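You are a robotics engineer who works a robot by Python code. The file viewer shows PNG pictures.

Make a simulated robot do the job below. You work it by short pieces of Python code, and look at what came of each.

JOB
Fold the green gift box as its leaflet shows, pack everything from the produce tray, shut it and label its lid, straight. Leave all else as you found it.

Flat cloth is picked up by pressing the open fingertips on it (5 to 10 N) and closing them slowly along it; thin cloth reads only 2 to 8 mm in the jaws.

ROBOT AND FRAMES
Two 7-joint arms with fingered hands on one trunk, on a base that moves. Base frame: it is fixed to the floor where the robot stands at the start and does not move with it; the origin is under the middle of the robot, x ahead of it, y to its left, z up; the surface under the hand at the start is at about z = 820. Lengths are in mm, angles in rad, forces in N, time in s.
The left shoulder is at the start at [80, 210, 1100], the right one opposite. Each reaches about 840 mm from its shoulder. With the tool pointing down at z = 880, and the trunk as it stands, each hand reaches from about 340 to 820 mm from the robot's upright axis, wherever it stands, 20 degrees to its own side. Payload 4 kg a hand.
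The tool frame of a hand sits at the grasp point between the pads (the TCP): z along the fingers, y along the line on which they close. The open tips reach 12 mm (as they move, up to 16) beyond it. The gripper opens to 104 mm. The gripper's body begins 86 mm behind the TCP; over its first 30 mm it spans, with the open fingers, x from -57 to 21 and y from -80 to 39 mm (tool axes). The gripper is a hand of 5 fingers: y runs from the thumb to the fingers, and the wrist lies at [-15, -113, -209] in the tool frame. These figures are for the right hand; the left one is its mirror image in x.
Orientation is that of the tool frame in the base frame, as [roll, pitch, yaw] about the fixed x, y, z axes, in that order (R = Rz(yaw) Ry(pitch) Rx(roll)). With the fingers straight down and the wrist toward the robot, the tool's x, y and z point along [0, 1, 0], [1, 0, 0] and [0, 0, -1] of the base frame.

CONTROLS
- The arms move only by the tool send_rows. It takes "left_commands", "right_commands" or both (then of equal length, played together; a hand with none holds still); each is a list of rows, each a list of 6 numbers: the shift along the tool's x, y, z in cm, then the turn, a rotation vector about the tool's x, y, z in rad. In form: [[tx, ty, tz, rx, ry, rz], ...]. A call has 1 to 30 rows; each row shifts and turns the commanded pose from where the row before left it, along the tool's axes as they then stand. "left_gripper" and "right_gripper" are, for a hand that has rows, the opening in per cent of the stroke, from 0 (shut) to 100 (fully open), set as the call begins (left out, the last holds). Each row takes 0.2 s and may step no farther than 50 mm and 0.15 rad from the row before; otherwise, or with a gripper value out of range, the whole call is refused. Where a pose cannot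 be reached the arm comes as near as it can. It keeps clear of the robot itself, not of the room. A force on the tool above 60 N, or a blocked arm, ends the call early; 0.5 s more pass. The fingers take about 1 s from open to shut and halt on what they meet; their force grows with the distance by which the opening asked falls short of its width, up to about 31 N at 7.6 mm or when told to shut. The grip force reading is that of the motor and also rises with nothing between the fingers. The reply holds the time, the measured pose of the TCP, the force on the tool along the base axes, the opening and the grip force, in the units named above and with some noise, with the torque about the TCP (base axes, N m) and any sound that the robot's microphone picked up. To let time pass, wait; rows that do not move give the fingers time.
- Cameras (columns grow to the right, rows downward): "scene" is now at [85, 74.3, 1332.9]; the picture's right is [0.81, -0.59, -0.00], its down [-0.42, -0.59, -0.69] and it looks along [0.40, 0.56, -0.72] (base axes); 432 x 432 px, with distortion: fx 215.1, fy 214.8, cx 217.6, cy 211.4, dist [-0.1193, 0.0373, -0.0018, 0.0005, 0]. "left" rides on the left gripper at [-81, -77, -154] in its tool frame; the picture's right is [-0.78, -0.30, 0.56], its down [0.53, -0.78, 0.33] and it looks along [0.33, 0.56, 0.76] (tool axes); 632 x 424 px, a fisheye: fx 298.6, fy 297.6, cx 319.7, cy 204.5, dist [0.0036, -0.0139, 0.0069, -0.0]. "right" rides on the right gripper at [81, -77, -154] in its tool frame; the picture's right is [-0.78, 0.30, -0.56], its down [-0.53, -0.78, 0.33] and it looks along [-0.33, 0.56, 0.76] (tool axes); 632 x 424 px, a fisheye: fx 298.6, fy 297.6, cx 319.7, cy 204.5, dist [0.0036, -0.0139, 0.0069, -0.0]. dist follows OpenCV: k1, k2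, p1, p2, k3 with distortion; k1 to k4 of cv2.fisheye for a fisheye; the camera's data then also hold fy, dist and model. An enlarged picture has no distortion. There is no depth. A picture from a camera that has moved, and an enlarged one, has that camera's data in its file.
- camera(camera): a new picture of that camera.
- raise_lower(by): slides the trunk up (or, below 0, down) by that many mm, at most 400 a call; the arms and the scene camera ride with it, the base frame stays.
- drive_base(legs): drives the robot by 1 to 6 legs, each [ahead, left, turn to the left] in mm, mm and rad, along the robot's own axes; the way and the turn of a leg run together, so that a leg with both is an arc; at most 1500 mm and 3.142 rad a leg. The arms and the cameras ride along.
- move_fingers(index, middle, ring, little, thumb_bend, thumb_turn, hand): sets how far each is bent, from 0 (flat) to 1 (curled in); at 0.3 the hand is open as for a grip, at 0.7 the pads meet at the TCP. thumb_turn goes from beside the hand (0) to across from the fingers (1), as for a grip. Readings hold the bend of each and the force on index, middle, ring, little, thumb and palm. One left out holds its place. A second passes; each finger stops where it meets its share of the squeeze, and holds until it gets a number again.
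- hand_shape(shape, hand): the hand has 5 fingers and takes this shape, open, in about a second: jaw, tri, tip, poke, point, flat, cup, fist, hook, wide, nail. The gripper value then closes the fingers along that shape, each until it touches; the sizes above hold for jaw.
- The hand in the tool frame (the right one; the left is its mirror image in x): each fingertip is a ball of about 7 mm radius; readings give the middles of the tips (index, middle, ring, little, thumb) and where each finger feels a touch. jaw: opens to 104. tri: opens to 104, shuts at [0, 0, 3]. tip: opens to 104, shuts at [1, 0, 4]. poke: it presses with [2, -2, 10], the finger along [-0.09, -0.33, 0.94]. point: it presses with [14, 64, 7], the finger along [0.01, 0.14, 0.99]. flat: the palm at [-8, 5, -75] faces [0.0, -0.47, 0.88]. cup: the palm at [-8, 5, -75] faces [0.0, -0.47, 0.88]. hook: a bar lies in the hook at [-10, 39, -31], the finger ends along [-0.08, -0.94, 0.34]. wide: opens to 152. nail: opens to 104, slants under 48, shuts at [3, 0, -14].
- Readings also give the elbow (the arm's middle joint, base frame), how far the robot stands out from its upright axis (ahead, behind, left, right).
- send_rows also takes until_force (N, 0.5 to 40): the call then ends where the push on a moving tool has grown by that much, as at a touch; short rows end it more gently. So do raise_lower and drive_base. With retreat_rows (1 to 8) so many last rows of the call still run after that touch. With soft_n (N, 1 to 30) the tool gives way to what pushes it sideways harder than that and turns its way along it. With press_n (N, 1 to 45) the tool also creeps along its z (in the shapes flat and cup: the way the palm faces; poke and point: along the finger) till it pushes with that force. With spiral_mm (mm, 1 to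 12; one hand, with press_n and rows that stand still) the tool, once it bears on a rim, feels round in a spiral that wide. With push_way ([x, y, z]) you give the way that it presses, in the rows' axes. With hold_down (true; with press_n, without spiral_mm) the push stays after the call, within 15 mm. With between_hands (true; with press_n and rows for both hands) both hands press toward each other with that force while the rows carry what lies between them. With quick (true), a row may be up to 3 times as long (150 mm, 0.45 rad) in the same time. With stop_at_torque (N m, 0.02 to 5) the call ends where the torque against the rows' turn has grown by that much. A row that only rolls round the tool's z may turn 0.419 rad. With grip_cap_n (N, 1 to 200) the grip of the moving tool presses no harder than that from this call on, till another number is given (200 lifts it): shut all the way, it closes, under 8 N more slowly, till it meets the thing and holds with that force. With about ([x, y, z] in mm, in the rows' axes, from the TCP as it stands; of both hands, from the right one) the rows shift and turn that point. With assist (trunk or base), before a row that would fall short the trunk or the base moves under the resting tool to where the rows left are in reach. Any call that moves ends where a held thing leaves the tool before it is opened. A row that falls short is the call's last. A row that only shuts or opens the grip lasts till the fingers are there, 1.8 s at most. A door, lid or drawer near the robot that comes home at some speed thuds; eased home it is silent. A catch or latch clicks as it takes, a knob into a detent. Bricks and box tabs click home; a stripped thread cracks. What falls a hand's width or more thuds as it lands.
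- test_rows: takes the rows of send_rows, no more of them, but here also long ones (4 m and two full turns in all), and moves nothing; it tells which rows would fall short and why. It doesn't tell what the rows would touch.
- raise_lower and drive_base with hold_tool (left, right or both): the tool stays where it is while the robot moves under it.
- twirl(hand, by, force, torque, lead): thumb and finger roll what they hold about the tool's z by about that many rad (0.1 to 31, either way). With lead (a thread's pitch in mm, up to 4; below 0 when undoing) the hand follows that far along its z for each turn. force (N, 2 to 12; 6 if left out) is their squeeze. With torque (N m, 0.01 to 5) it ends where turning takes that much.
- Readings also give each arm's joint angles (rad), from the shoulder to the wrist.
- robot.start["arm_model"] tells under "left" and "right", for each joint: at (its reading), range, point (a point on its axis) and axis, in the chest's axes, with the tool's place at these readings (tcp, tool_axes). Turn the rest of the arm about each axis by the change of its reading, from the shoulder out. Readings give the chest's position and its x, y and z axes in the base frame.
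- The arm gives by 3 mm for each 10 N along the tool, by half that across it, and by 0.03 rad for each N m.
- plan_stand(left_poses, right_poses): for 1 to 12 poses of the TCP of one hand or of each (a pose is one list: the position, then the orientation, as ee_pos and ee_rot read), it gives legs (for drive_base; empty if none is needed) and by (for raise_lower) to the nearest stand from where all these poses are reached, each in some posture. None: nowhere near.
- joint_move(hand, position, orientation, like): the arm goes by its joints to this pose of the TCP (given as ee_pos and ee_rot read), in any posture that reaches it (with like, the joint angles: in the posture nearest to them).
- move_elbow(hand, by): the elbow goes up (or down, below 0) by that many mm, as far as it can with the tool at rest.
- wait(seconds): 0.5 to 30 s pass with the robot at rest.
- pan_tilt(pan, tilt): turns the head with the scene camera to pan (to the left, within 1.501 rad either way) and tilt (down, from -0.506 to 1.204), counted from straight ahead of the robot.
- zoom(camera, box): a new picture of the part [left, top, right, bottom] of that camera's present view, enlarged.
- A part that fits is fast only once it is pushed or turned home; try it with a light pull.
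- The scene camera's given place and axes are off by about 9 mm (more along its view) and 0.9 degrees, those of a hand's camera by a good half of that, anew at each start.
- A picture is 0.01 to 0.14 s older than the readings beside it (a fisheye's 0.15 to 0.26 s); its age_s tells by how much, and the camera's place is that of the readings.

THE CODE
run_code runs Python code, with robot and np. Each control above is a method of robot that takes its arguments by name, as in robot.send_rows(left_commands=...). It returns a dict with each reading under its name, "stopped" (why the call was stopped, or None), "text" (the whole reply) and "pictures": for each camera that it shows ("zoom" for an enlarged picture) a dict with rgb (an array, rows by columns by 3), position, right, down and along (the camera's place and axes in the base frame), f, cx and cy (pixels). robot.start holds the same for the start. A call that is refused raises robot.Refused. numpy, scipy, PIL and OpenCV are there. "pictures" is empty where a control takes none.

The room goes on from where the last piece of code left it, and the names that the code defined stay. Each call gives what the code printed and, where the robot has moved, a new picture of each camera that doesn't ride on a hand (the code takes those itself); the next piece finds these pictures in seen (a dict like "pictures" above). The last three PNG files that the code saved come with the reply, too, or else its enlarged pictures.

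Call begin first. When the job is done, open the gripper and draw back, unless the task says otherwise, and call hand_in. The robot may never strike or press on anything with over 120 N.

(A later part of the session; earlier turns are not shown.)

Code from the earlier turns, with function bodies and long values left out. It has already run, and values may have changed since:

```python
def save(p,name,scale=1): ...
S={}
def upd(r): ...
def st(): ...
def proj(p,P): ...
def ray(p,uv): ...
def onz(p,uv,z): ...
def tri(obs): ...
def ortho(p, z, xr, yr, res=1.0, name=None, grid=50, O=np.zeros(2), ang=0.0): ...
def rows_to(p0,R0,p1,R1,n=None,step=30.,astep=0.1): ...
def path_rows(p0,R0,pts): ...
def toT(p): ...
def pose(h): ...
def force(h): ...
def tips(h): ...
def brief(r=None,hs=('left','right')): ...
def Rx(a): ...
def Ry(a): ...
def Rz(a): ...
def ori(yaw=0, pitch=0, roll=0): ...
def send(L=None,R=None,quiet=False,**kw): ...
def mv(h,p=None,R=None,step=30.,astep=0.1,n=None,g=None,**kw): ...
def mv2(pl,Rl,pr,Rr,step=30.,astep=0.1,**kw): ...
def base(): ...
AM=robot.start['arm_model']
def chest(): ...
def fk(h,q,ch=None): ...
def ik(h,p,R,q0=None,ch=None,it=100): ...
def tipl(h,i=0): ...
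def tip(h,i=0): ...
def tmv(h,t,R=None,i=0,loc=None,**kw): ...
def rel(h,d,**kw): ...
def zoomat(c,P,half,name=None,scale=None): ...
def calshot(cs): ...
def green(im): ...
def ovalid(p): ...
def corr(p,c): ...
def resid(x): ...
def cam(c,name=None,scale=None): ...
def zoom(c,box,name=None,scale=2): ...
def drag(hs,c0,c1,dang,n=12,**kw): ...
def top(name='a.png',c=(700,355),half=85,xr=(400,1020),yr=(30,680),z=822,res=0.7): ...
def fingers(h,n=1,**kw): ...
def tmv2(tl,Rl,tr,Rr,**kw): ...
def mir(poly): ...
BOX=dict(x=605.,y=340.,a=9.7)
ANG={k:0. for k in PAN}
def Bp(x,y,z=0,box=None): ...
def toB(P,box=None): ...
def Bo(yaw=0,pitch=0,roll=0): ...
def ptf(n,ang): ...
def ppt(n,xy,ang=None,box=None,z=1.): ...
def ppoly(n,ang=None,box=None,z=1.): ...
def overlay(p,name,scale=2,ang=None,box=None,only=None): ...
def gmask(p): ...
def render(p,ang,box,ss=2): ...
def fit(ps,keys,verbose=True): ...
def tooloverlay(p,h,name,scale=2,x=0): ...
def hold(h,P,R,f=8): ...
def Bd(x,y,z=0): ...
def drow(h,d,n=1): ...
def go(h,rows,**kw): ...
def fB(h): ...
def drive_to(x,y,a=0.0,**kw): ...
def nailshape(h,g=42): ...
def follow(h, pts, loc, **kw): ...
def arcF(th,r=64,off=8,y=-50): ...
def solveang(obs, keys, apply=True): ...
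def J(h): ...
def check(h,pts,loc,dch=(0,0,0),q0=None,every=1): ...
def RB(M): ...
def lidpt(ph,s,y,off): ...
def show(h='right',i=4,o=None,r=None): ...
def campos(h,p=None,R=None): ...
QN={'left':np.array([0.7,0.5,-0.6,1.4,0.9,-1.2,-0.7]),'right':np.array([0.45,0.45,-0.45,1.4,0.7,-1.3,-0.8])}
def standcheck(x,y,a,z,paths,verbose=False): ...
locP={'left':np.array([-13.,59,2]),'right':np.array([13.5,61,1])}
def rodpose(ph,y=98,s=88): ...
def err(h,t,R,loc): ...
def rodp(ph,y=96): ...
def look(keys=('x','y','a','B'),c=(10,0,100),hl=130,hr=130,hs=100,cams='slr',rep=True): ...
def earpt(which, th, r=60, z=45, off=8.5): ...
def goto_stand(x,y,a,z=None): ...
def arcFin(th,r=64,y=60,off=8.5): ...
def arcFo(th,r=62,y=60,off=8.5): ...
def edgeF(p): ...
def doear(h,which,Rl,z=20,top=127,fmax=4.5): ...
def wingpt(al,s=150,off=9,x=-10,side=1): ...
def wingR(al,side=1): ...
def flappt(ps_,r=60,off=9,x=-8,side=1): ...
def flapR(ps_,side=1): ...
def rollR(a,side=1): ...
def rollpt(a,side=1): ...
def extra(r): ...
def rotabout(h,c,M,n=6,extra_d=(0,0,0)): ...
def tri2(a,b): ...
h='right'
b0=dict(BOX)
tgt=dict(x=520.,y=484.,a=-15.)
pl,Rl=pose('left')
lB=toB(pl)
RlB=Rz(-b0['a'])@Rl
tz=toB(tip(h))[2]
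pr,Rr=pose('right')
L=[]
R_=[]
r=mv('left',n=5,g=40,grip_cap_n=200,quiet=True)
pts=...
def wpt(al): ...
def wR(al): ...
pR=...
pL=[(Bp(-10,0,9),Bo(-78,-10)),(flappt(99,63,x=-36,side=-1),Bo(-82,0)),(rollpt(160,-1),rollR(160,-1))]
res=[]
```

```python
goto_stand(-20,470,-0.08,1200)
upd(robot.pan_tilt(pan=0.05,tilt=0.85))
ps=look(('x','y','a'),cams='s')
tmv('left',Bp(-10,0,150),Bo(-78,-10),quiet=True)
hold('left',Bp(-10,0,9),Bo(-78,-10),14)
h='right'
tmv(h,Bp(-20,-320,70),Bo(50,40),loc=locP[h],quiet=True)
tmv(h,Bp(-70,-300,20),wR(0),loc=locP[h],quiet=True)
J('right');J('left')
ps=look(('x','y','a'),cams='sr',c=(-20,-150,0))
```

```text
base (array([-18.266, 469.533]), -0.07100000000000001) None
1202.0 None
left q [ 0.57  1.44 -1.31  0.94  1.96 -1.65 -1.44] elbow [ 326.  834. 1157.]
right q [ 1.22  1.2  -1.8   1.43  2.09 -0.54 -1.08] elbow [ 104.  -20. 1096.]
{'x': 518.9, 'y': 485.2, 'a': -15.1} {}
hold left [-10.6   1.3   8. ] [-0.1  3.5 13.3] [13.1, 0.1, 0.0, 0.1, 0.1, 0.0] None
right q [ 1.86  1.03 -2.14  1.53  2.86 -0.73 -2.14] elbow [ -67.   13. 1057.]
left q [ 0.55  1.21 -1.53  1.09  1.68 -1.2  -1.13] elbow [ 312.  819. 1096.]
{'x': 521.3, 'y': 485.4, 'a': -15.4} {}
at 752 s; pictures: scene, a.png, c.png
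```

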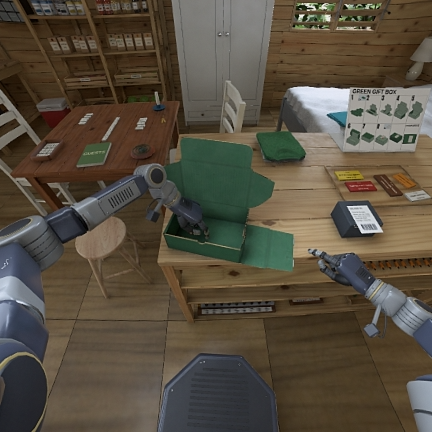

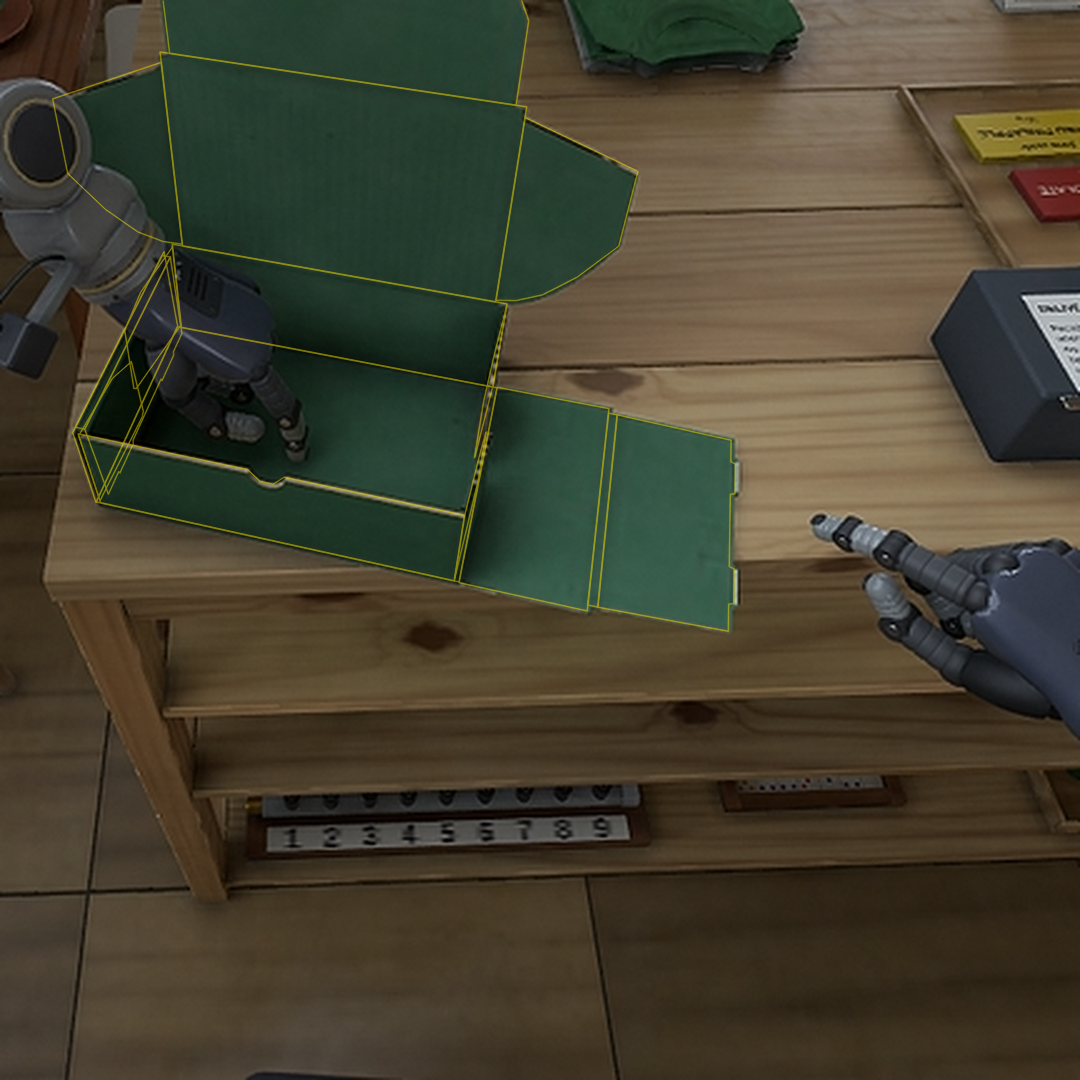

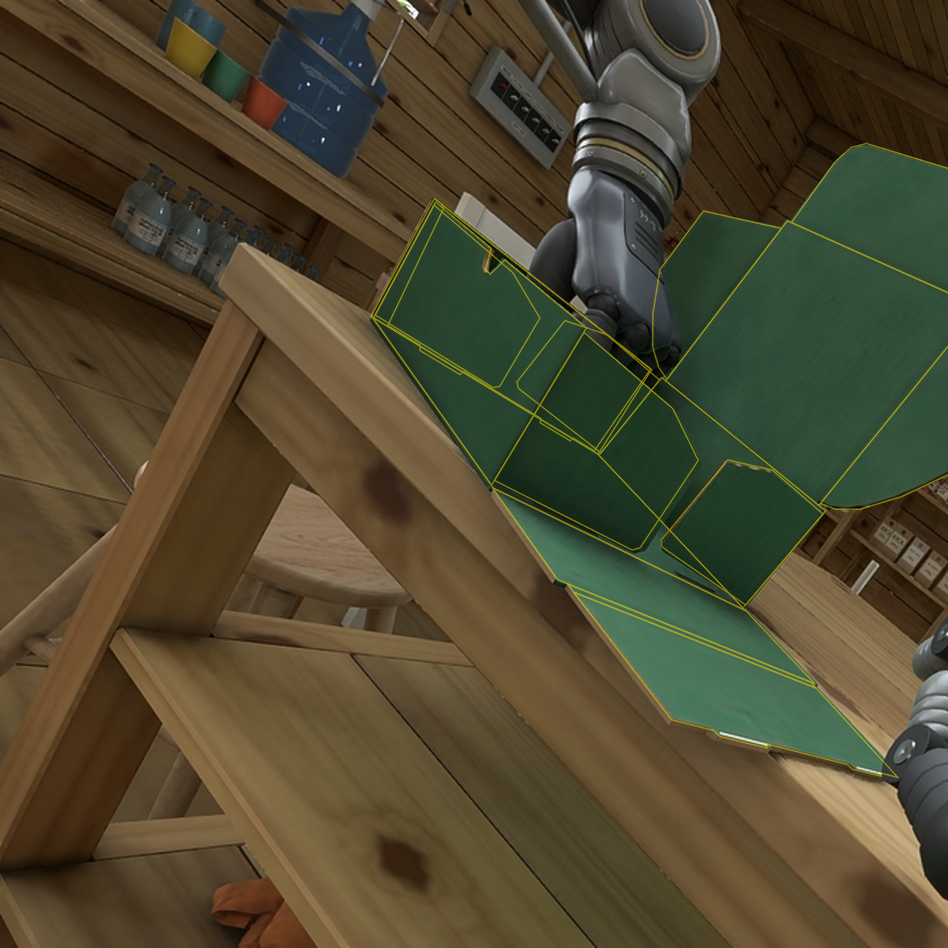

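```python
BOX.update(x=520.,y=485.3,a=-15.2)
h='right'
r=tmv(h,Bp(-76,-298,-16),wR(0),loc=locP[h],quiet=True,until_force=3);show(h,0,r=r)
r=tmv(h,Bp(-57,-270,-16),wR(0),loc=locP[h],quiet=True,until_force=3);show(h,0,r=r)
def wpt(al):
    x=np.interp(al,[0,14,45],[-57,-54,-8]);s=np.interp(al,[0,25],[150,146]);return wingpt(al,s,np.interp(al,[0,10,30],[16,14,9]),x,-1)
for als in [(4,8,12,16),(20,25,30,35,40)]:
    r=follow(h,[(wpt(a),wR(a)) for a in als],locP[h],quiet=True,step=12);show(h,0,r=r)
ANG['SR']=40
ps=look(('SR','IR'),cams='sr',c=(-20,-120,50))
```

```text
[ -29.4 -313.2   57.6] [ 0.4 -0.4 -0.2] [0.1, 0.0, 0.0, 0.1, 0.0, 0.1] | [-12.1   0.9   8.1] [-1.5  3.5 13.9] None
[ -31.3 -311.2   51.5] [-0.1 -0.6 -0.5] [0.1, 0.1, 0.0, 0.1, 0.1, 0.0] | [-12.1   1.    8.1] [-0.7  3.9 15. ] None
[ -32.2 -306.7   43.8] [0.3 0.5 0.5] [0.0, 0.0, 0.1, 0.0, 0.0, 0.1] | [-11.7   0.3   8.9] [-0.1  4.  14. ] None
[ -15.7 -236.4   88.4] [-0.9  0.5  0.3] [0.0, 0.0, 0.0, 0.0, 0.1, 0.0] | [-12.6  -0.2   8.6] [-1.6  4.1 13.9] None
{'x': 520.0, 'y': 485.3, 'a': -15.2} {'SR': 84.2, 'IR': -82.8}
at 757 s; pictures: scene, a.png, c.png
```

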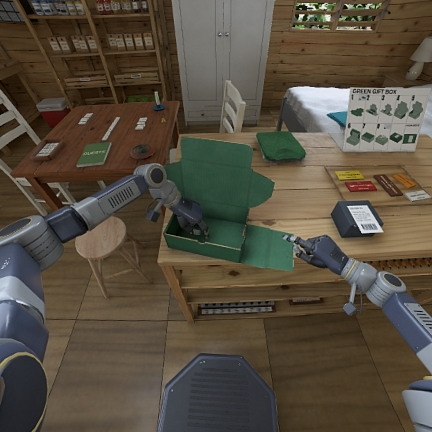

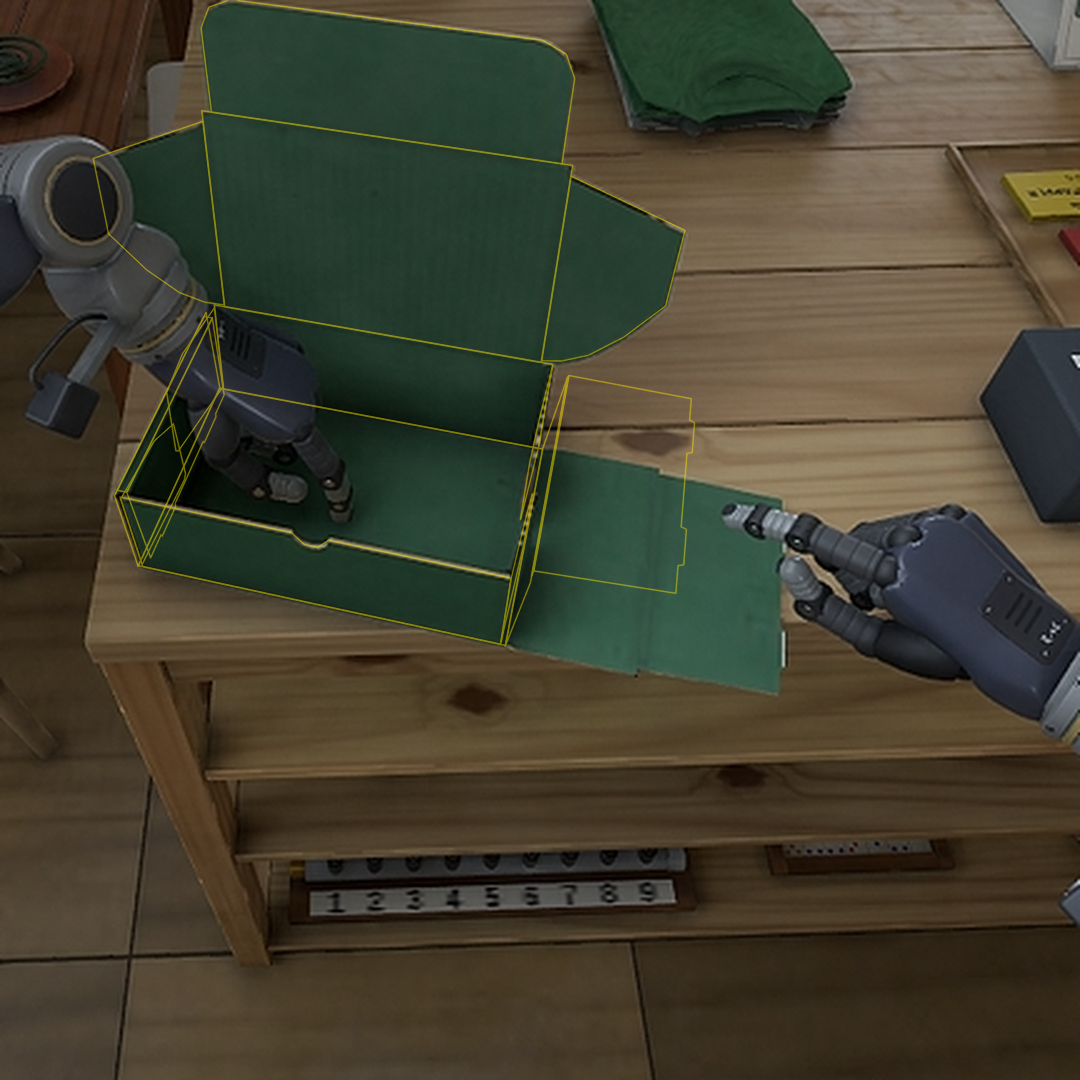

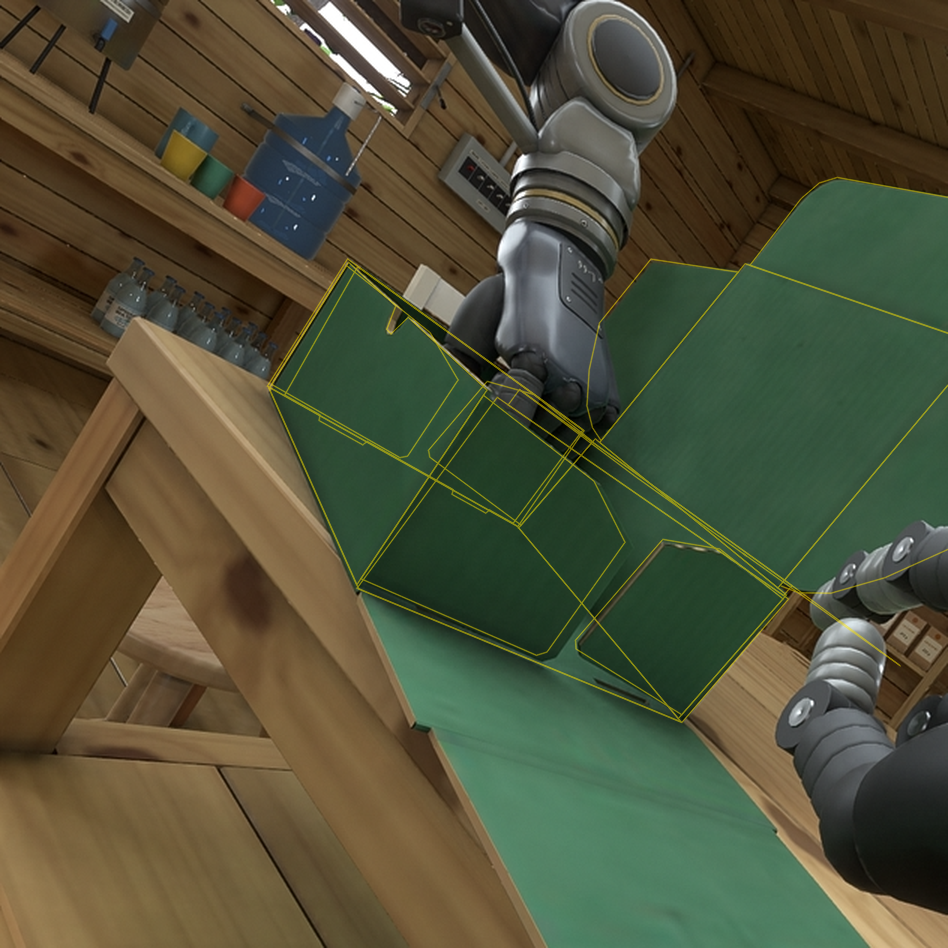

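```python
ANG['SR']=0;ANG['IR']=0
J('right');print(np.array(AM['right']['range']).round(2).tolist(),QN)
standcheck(*base()[0],base()[1],S['chest position'][2],[('right',[(Bp(-70,-300,60),wR(0)),(Bp(-76,-298,-16),wR(0))]+[(wpt(a),wR(a)) for a in (0,20,40,60,82)]+pR[5:],locP['right'])],verbose=True)
```

```text
right q [ 1.7   0.85 -1.95  1.51  2.58 -0.78 -1.93] elbow [ -17.   34. 1007.]
[[-1.87, 1.87], [-1.15, 2.16], [-2.57, 2.57], [0.03, 2.57], [-2.86, 2.86], [-2.01, 2.01], [-3.0, 3.0]] {'left': array([ 0.7,  0.5, -0.6,  1.4,  0.9, -1.2, -0.7]), 'right': array([ 0.45,  0.45, -0.45,  1.4 ,  0.7 , -1.3 , -0.8 ])}
right err 0 0.0 [ 0.99 -0.08 -0.    1.36  1.66 -1.7  -1.85] elbow [ 25. 292. 902.] wrist [169.  37. 834.]
right err 0 0.0 [ 0.99 -0.01  0.01  1.02  1.62 -1.73 -2.12] elbow [ 36. 273. 899.] wrist [163.  40. 758.]
right err 0 0.0 [ 0.93 -0.03 -0.06  1.04  1.69 -1.61 -2.13] elbow [ 31. 276. 900.] wrist [189.  63. 759.]
right err 0 0.0 [ 0.9  -0.03 -0.09  1.35  1.57 -1.58 -1.82] elbow [ 28. 277. 900.] wrist [216.  49. 845.]
right err 0 0.0 [ 0.83  0.07 -0.16  1.51  1.47 -1.51 -1.55] elbow [ 46. 249. 899.] wrist [268.  49. 924.]
right err 0 0.0 [ 0.75  0.17 -0.24  1.64  1.36 -1.5  -1.3 ] elbow [ 66. 226. 900.] wrist [306.  71. 992.]
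right err 0 0.0 [ 0.64  0.31 -0.34  1.72  1.22 -1.5  -1.06] elbow [ 98. 200. 908.] wrist [ 348.  116. 1054.]
right err 0 0.0 [ 0.5   0.49 -0.46  1.7   1.05 -1.52 -0.83] elbow [147. 179. 926.] wrist [ 390.  178. 1102.]
right err 0 0.0 [ 0.31  0.65 -0.61  1.58  0.81 -1.57 -0.58] elbow [199. 180. 950.] wrist [ 431.  271. 1118.]
right err 0 0.0 [ 0.61  0.39 -0.51  1.51  1.1  -1.52 -1.18] elbow [117. 184. 915.] wrist [ 397.  143. 1018.]
right err 0 0.0 [ 0.62  0.37 -0.51  1.46  1.09 -1.48 -1.24] elbow [111. 188. 913.] wrist [397. 143. 996.]
at 757 s; pictures: none, as the robot has not moved
```

```python
h='right'
tmv(h,Bp(-76,-300,80),wR(0),loc=locP[h],quiet=True);J(h)
r=upd(robot.move_elbow(hand=h,by=-110));print(r['stopped']);J(h)
r=tmv(h,Bp(-76,-298,15),wR(0),loc=locP[h],quiet=True,until_force=3);show(h,0,r=r);J(h)
r=tmv(h,Bp(-76,-298,-16),wR(0),loc=locP[h],quiet=True,until_force=3);show(h,0,r=r);J(h)
ps=look(None,cams='sr',c=(-20,-170,20))
```

```text
right q [ 1.31 -0.1  -0.27  1.43  1.64 -1.74 -1.79] elbow [ 30. 299. 906.]
None
right q [ 1.31 -0.1  -0.27  1.43  1.64 -1.74 -1.79] elbow [ 30. 299. 906.]
[ -77.5 -300.1   16.5] [ 0.2 -0.2 -0.4] [0.0, 0.0, 0.0, 0.0, 0.0, 0.0] | [-11.4  -1.2   8.4] [-1.4  3.9 13.8] None
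right q [ 1.28 -0.05 -0.27  1.17  1.62 -1.73 -2.  ] elbow [ 34. 286. 899.]
[ -76.5 -298.6  -14.6] [ 0.1 -0.3  0.7] [0.1, 0.0, 0.0, 0.1, 0.1, 0.0] | [-11.4  -1.3   8.5] [-1.2  3.7 13.5] None
right q [ 1.26  0.   -0.28  1.01  1.62 -1.72 -2.12] elbow [ 37. 273. 902.]
at 767 s; pictures: scene, a.png, c.png
```

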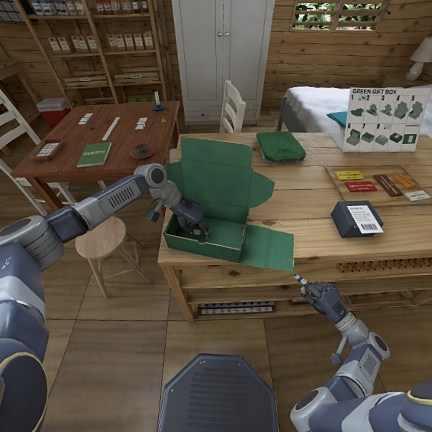

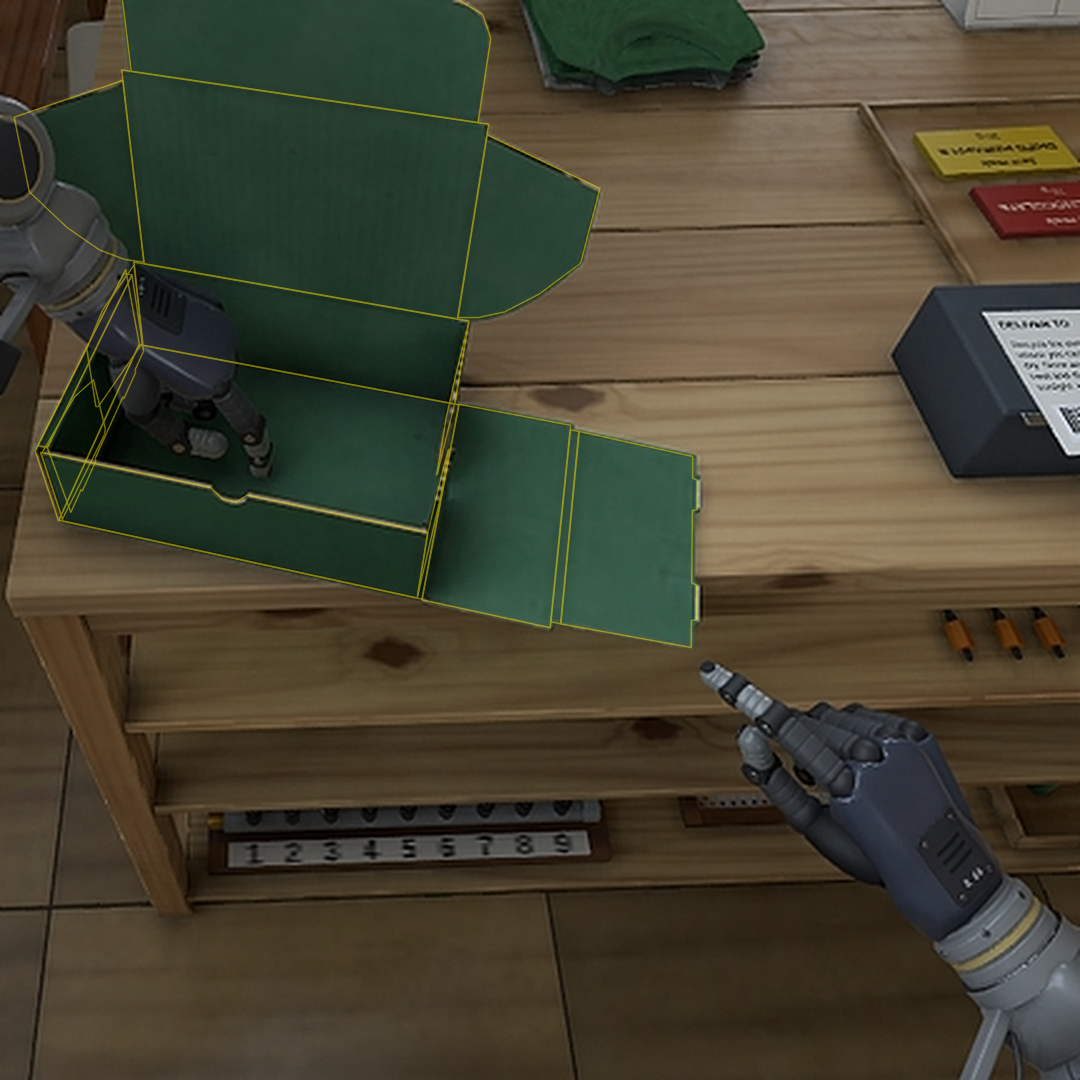

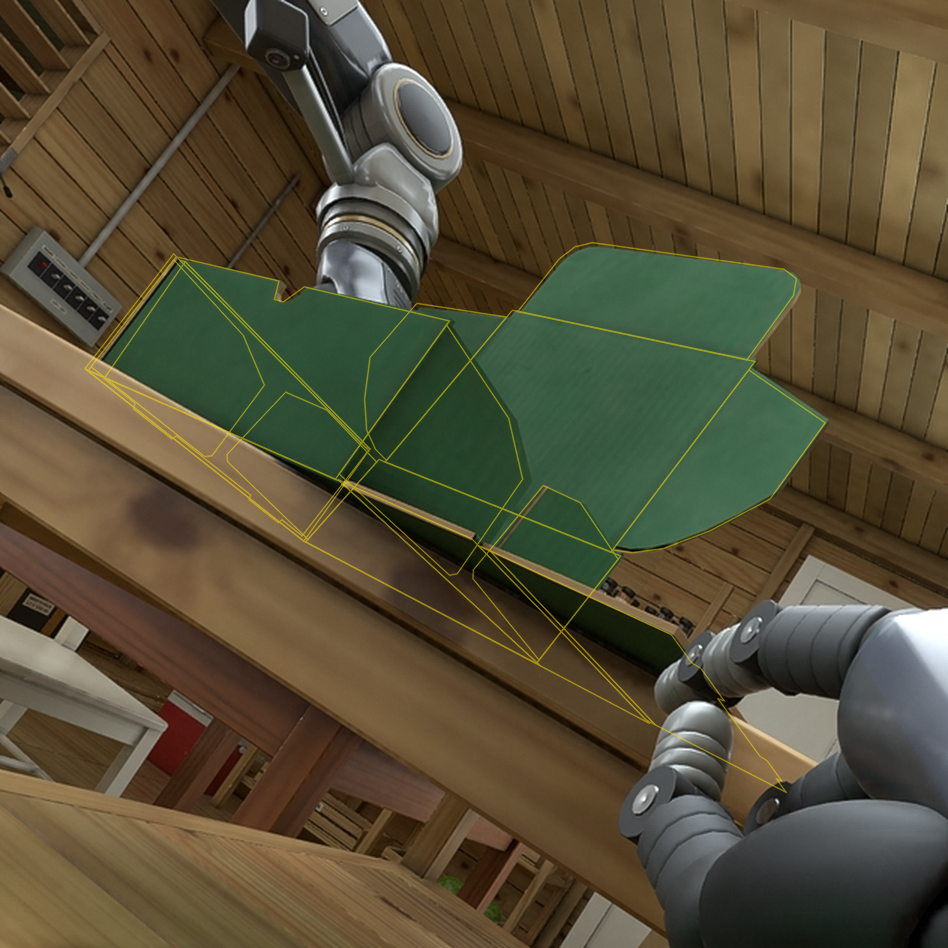

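```python
h='right'
r=tmv(h,Bp(-57,-270,-16),wR(0),loc=locP[h],quiet=True,until_force=3);show(h,0,r=r)
for als in [(4,8,12,16),(20,25,30,35,40)]:
    r=follow(h,[(wpt(a),wR(a)) for a in als],locP[h],quiet=True,step=12);show(h,0,r=r)
J(h)
ANG['SR']=40
ps=look(('SR','IR'),cams='sr',c=(-20,-120,50))
```

```text
[ -56.7 -270.4  -14.5] [-0.3  0.2  0.3] [0.0, 0.1, 0.1, 0.0, 0.0, 0.0] | [-11.4  -1.1   8.6] [-1.1  3.  14.6] None
[ -51.5 -263.9   32.2] [-0.3 -0.4 -0.7] [0.7, 0.0, 0.0, 0.1, 0.0, 0.0] | [-11.4  -1.3   8.5] [-0.3  4.  13.9] None
[ -13.3 -235.8   88.1] [-0.2 -0.5 -0.9] [1.2, 0.0, 0.1, 0.1, 0.0, 0.0] | [-11.   -0.4   8.5] [-1.6  3.3 15. ] None
right q [ 1.05  0.08 -0.41  1.51  1.5  -1.49 -1.56] elbow [ 39. 245. 898.]
{'x': 520.0, 'y': 485.3, 'a': -15.2} {'SR': 29.5, 'IR': 21.3}
at 773 s; pictures: scene, a.png, c.png
```

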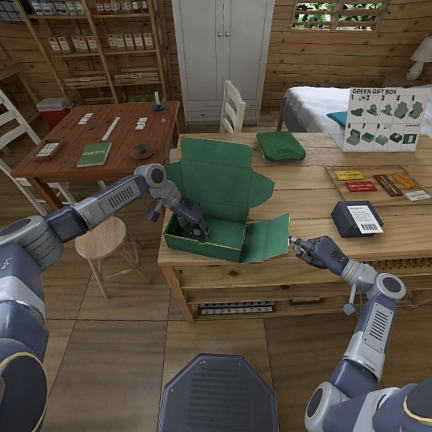

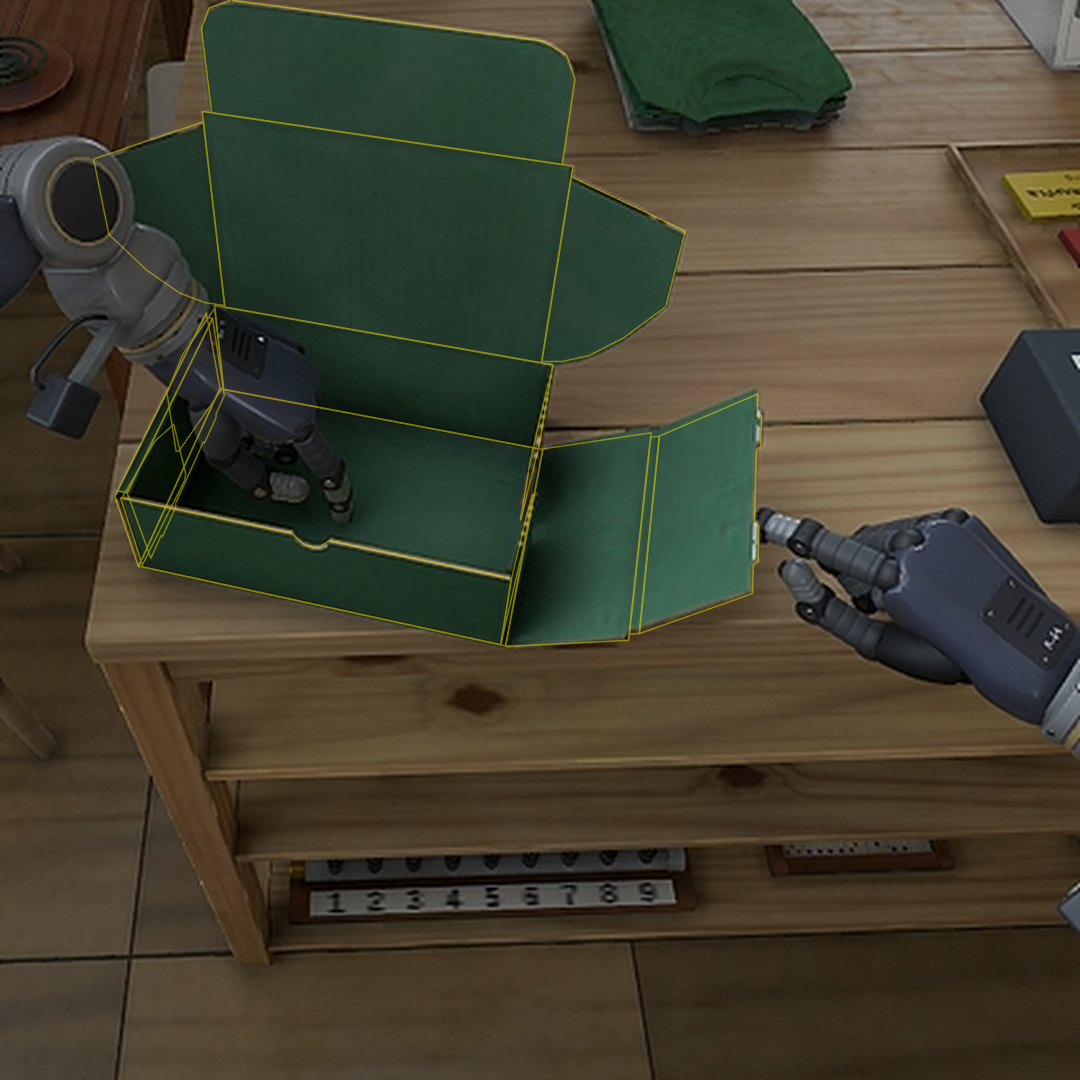

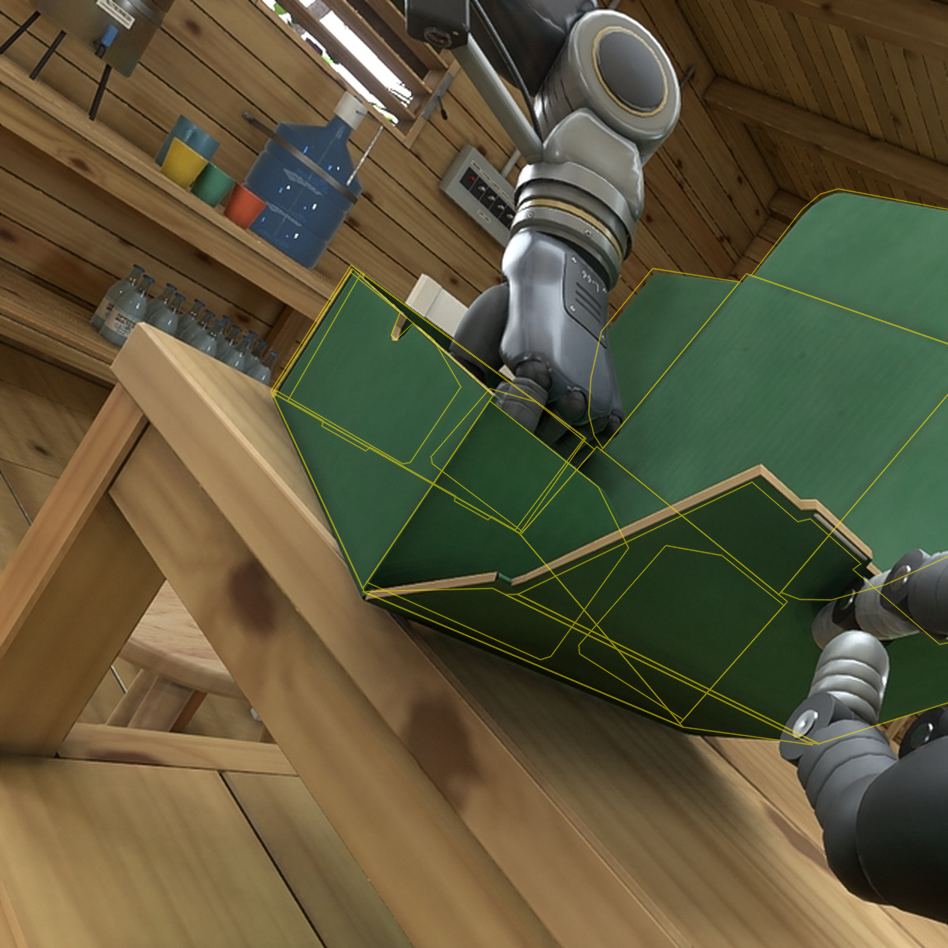

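```python
h='right'
for als in [(46,52,58,64),(70,76,82)]:
    r=follow(h,[(wpt(a),wR(a)) for a in als],locP[h],quiet=True,step=14);show(h,0,r=r)
r=follow(h,[(flappt(a,57+0.06*a,side=-1),flapR(a,-1)) for a in (-6,2,10,18,26)],locP[h],quiet=True,step=12);show(h,0,r=r)
J(h)
ANG.update(SR=90,TR=13,IR=13)
ps=look(('SR','IR'),cams='slr',c=(-10,-100,70),hl=160,hr=160)
```

```text
[  -6.7 -190.1  129.5] [-0.2 -0.6 -0.8] [0.9, 0.0, 0.0, 0.0, 0.0, 0.0] | [-11.3  -1.1   8.4] [-1.   2.4 13.7] None
[  -9.9 -148.8  148. ] [-0.5 -0.9  0.9] [0.8, 0.1, 0.1, 0.0, 0.1, 0.1] | [-11.3  -1.2   8.4] [-1.5  4.3 14.4] None
[  -9.  -103.5  140.8] [ 0.2 -2.6  0.5] [1.7, 0.0, 0.0, 0.0, 0.1, 0.0] | [-11.3   0.1   9.1] [-0.5  3.9 15. ] None
right q [ 0.65  0.53 -0.65  1.69  1.15 -1.45 -0.82] elbow [139. 153. 934.]
{'x': 520.0, 'y': 485.3, 'a': -15.2} {'SR': 96.4, 'IR': 3.7}
at 779 s; pictures: scene, a.png, b.png, c.png
```

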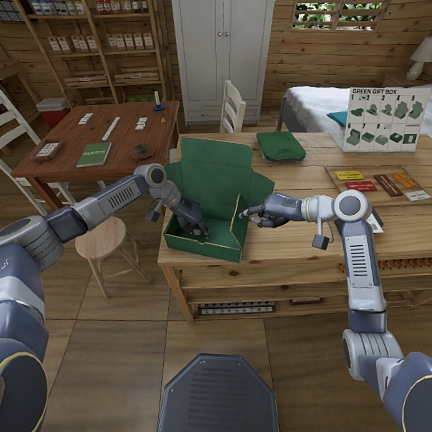

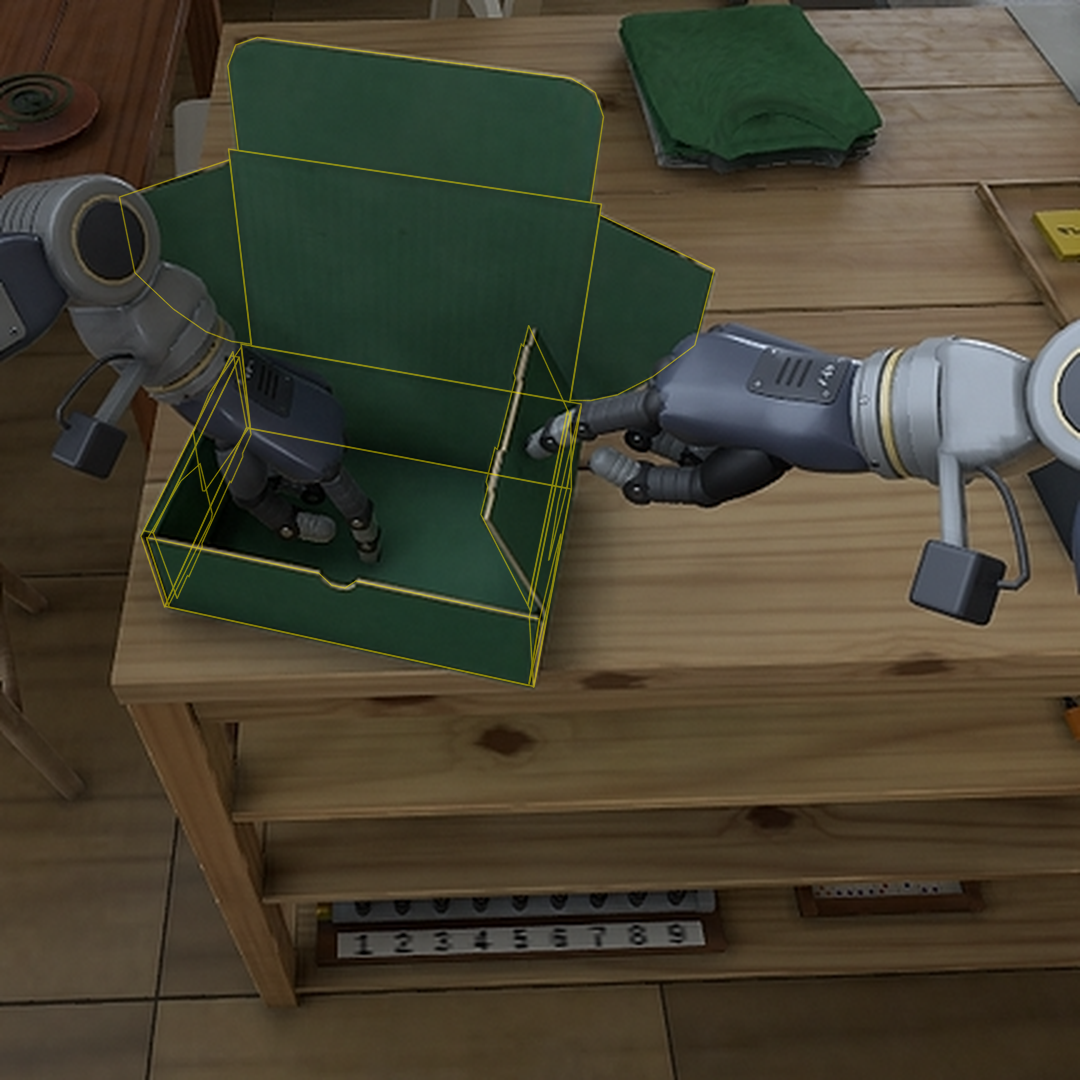

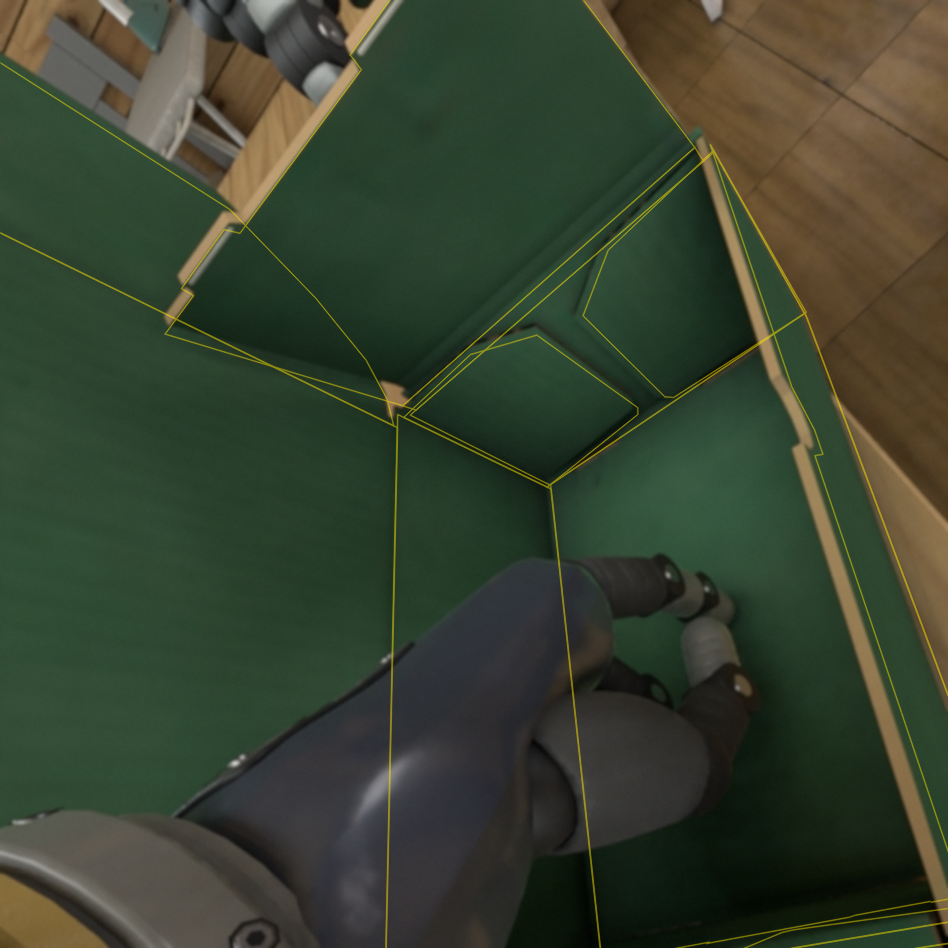

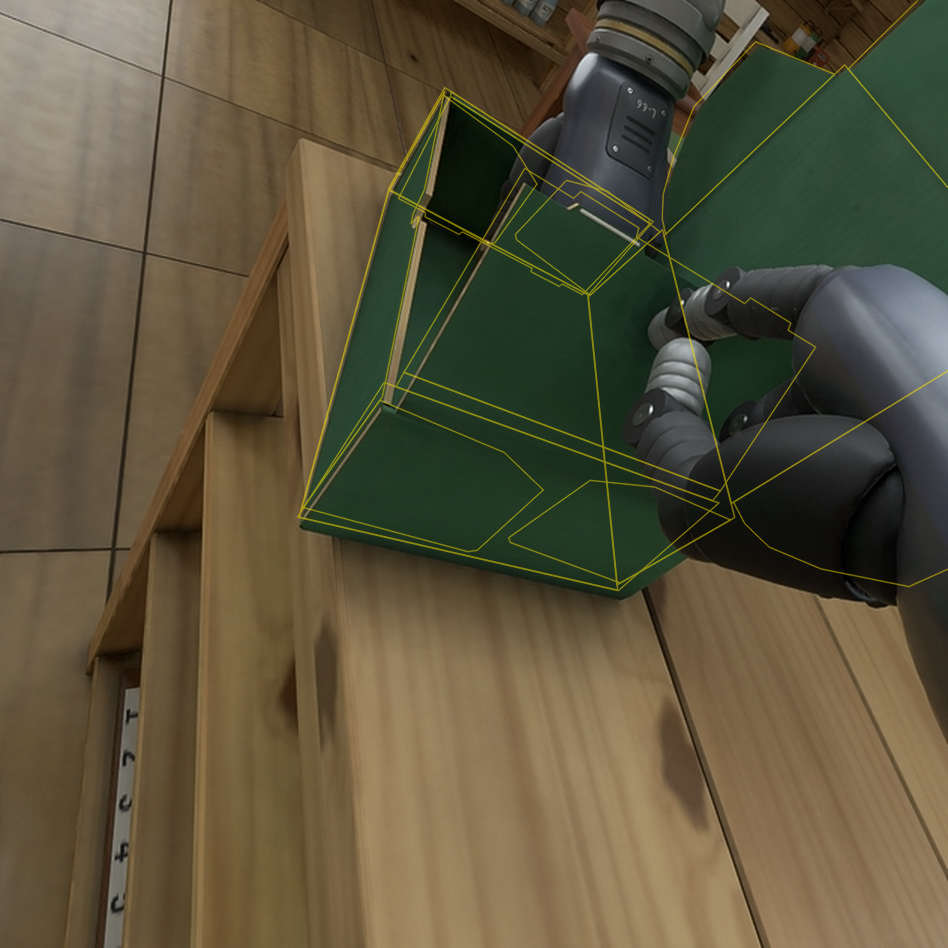

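```python
print(edgeF(ps['s']),edgeF(ps['r']),edgeF(ps['l']))
h='right'
for aa in [(34,42,50,58),(66,74,82),(88,94)]:
    r=follow(h,[(flappt(a,57+0.06*a,side=-1),flapR(a,-1)) for a in aa],locP[h],quiet=True,step=12);show(h,0,r=r)
J(h)
ANG.update(SR=91,TR=47,IR=47)
ps=look(('x','y','a'),cams='s',c=(-10,-60,70))
ps['l']=zoomat('left',Bp(-10,-80,70),160);overlay(ps['l'],'b.png',1.5)
ps['r']=zoomat('right',Bp(-30,-80,70),160);overlay(ps['r'],'c.png',1.5)
```

```text
(np.float32(-0.008119371), np.float64(90.25)) (np.float32(0.07533747), np.float64(72.25)) (np.float32(0.09038309), np.float64(75.25))
[ -8.4 -66.1 129.7] [ 1.2 -0.5  0.6] [1.3, 0.0, 0.0, 0.1, 0.0, 0.0] | [-10.4  -0.5   7.8] [-1.8  3.2 14.1] None
[ -9.1 -53.8 102.8] [0.6 0.3 1.2] [1.3, 0.0, 0.1, 0.0, 0.1, 0.0] | [-10.5  -0.5   8. ] [-1.8  3.9 13.8] None
[ -9.2 -51.   86.4] [0.1 0.2 2.7] [1.4, 0.0, 0.1, 0.0, 0.0, 0.0] | [-10.5  -0.7   7.8] [-1.8  3.1 14.9] None
right q [ 0.42  0.7  -0.78  1.58  0.89 -1.49 -0.53] elbow [200. 156. 961.]
{'x': 519.4, 'y': 485.1, 'a': -15.4} {}
at 783 s; pictures: scene, a.png, b.png, c.png
```

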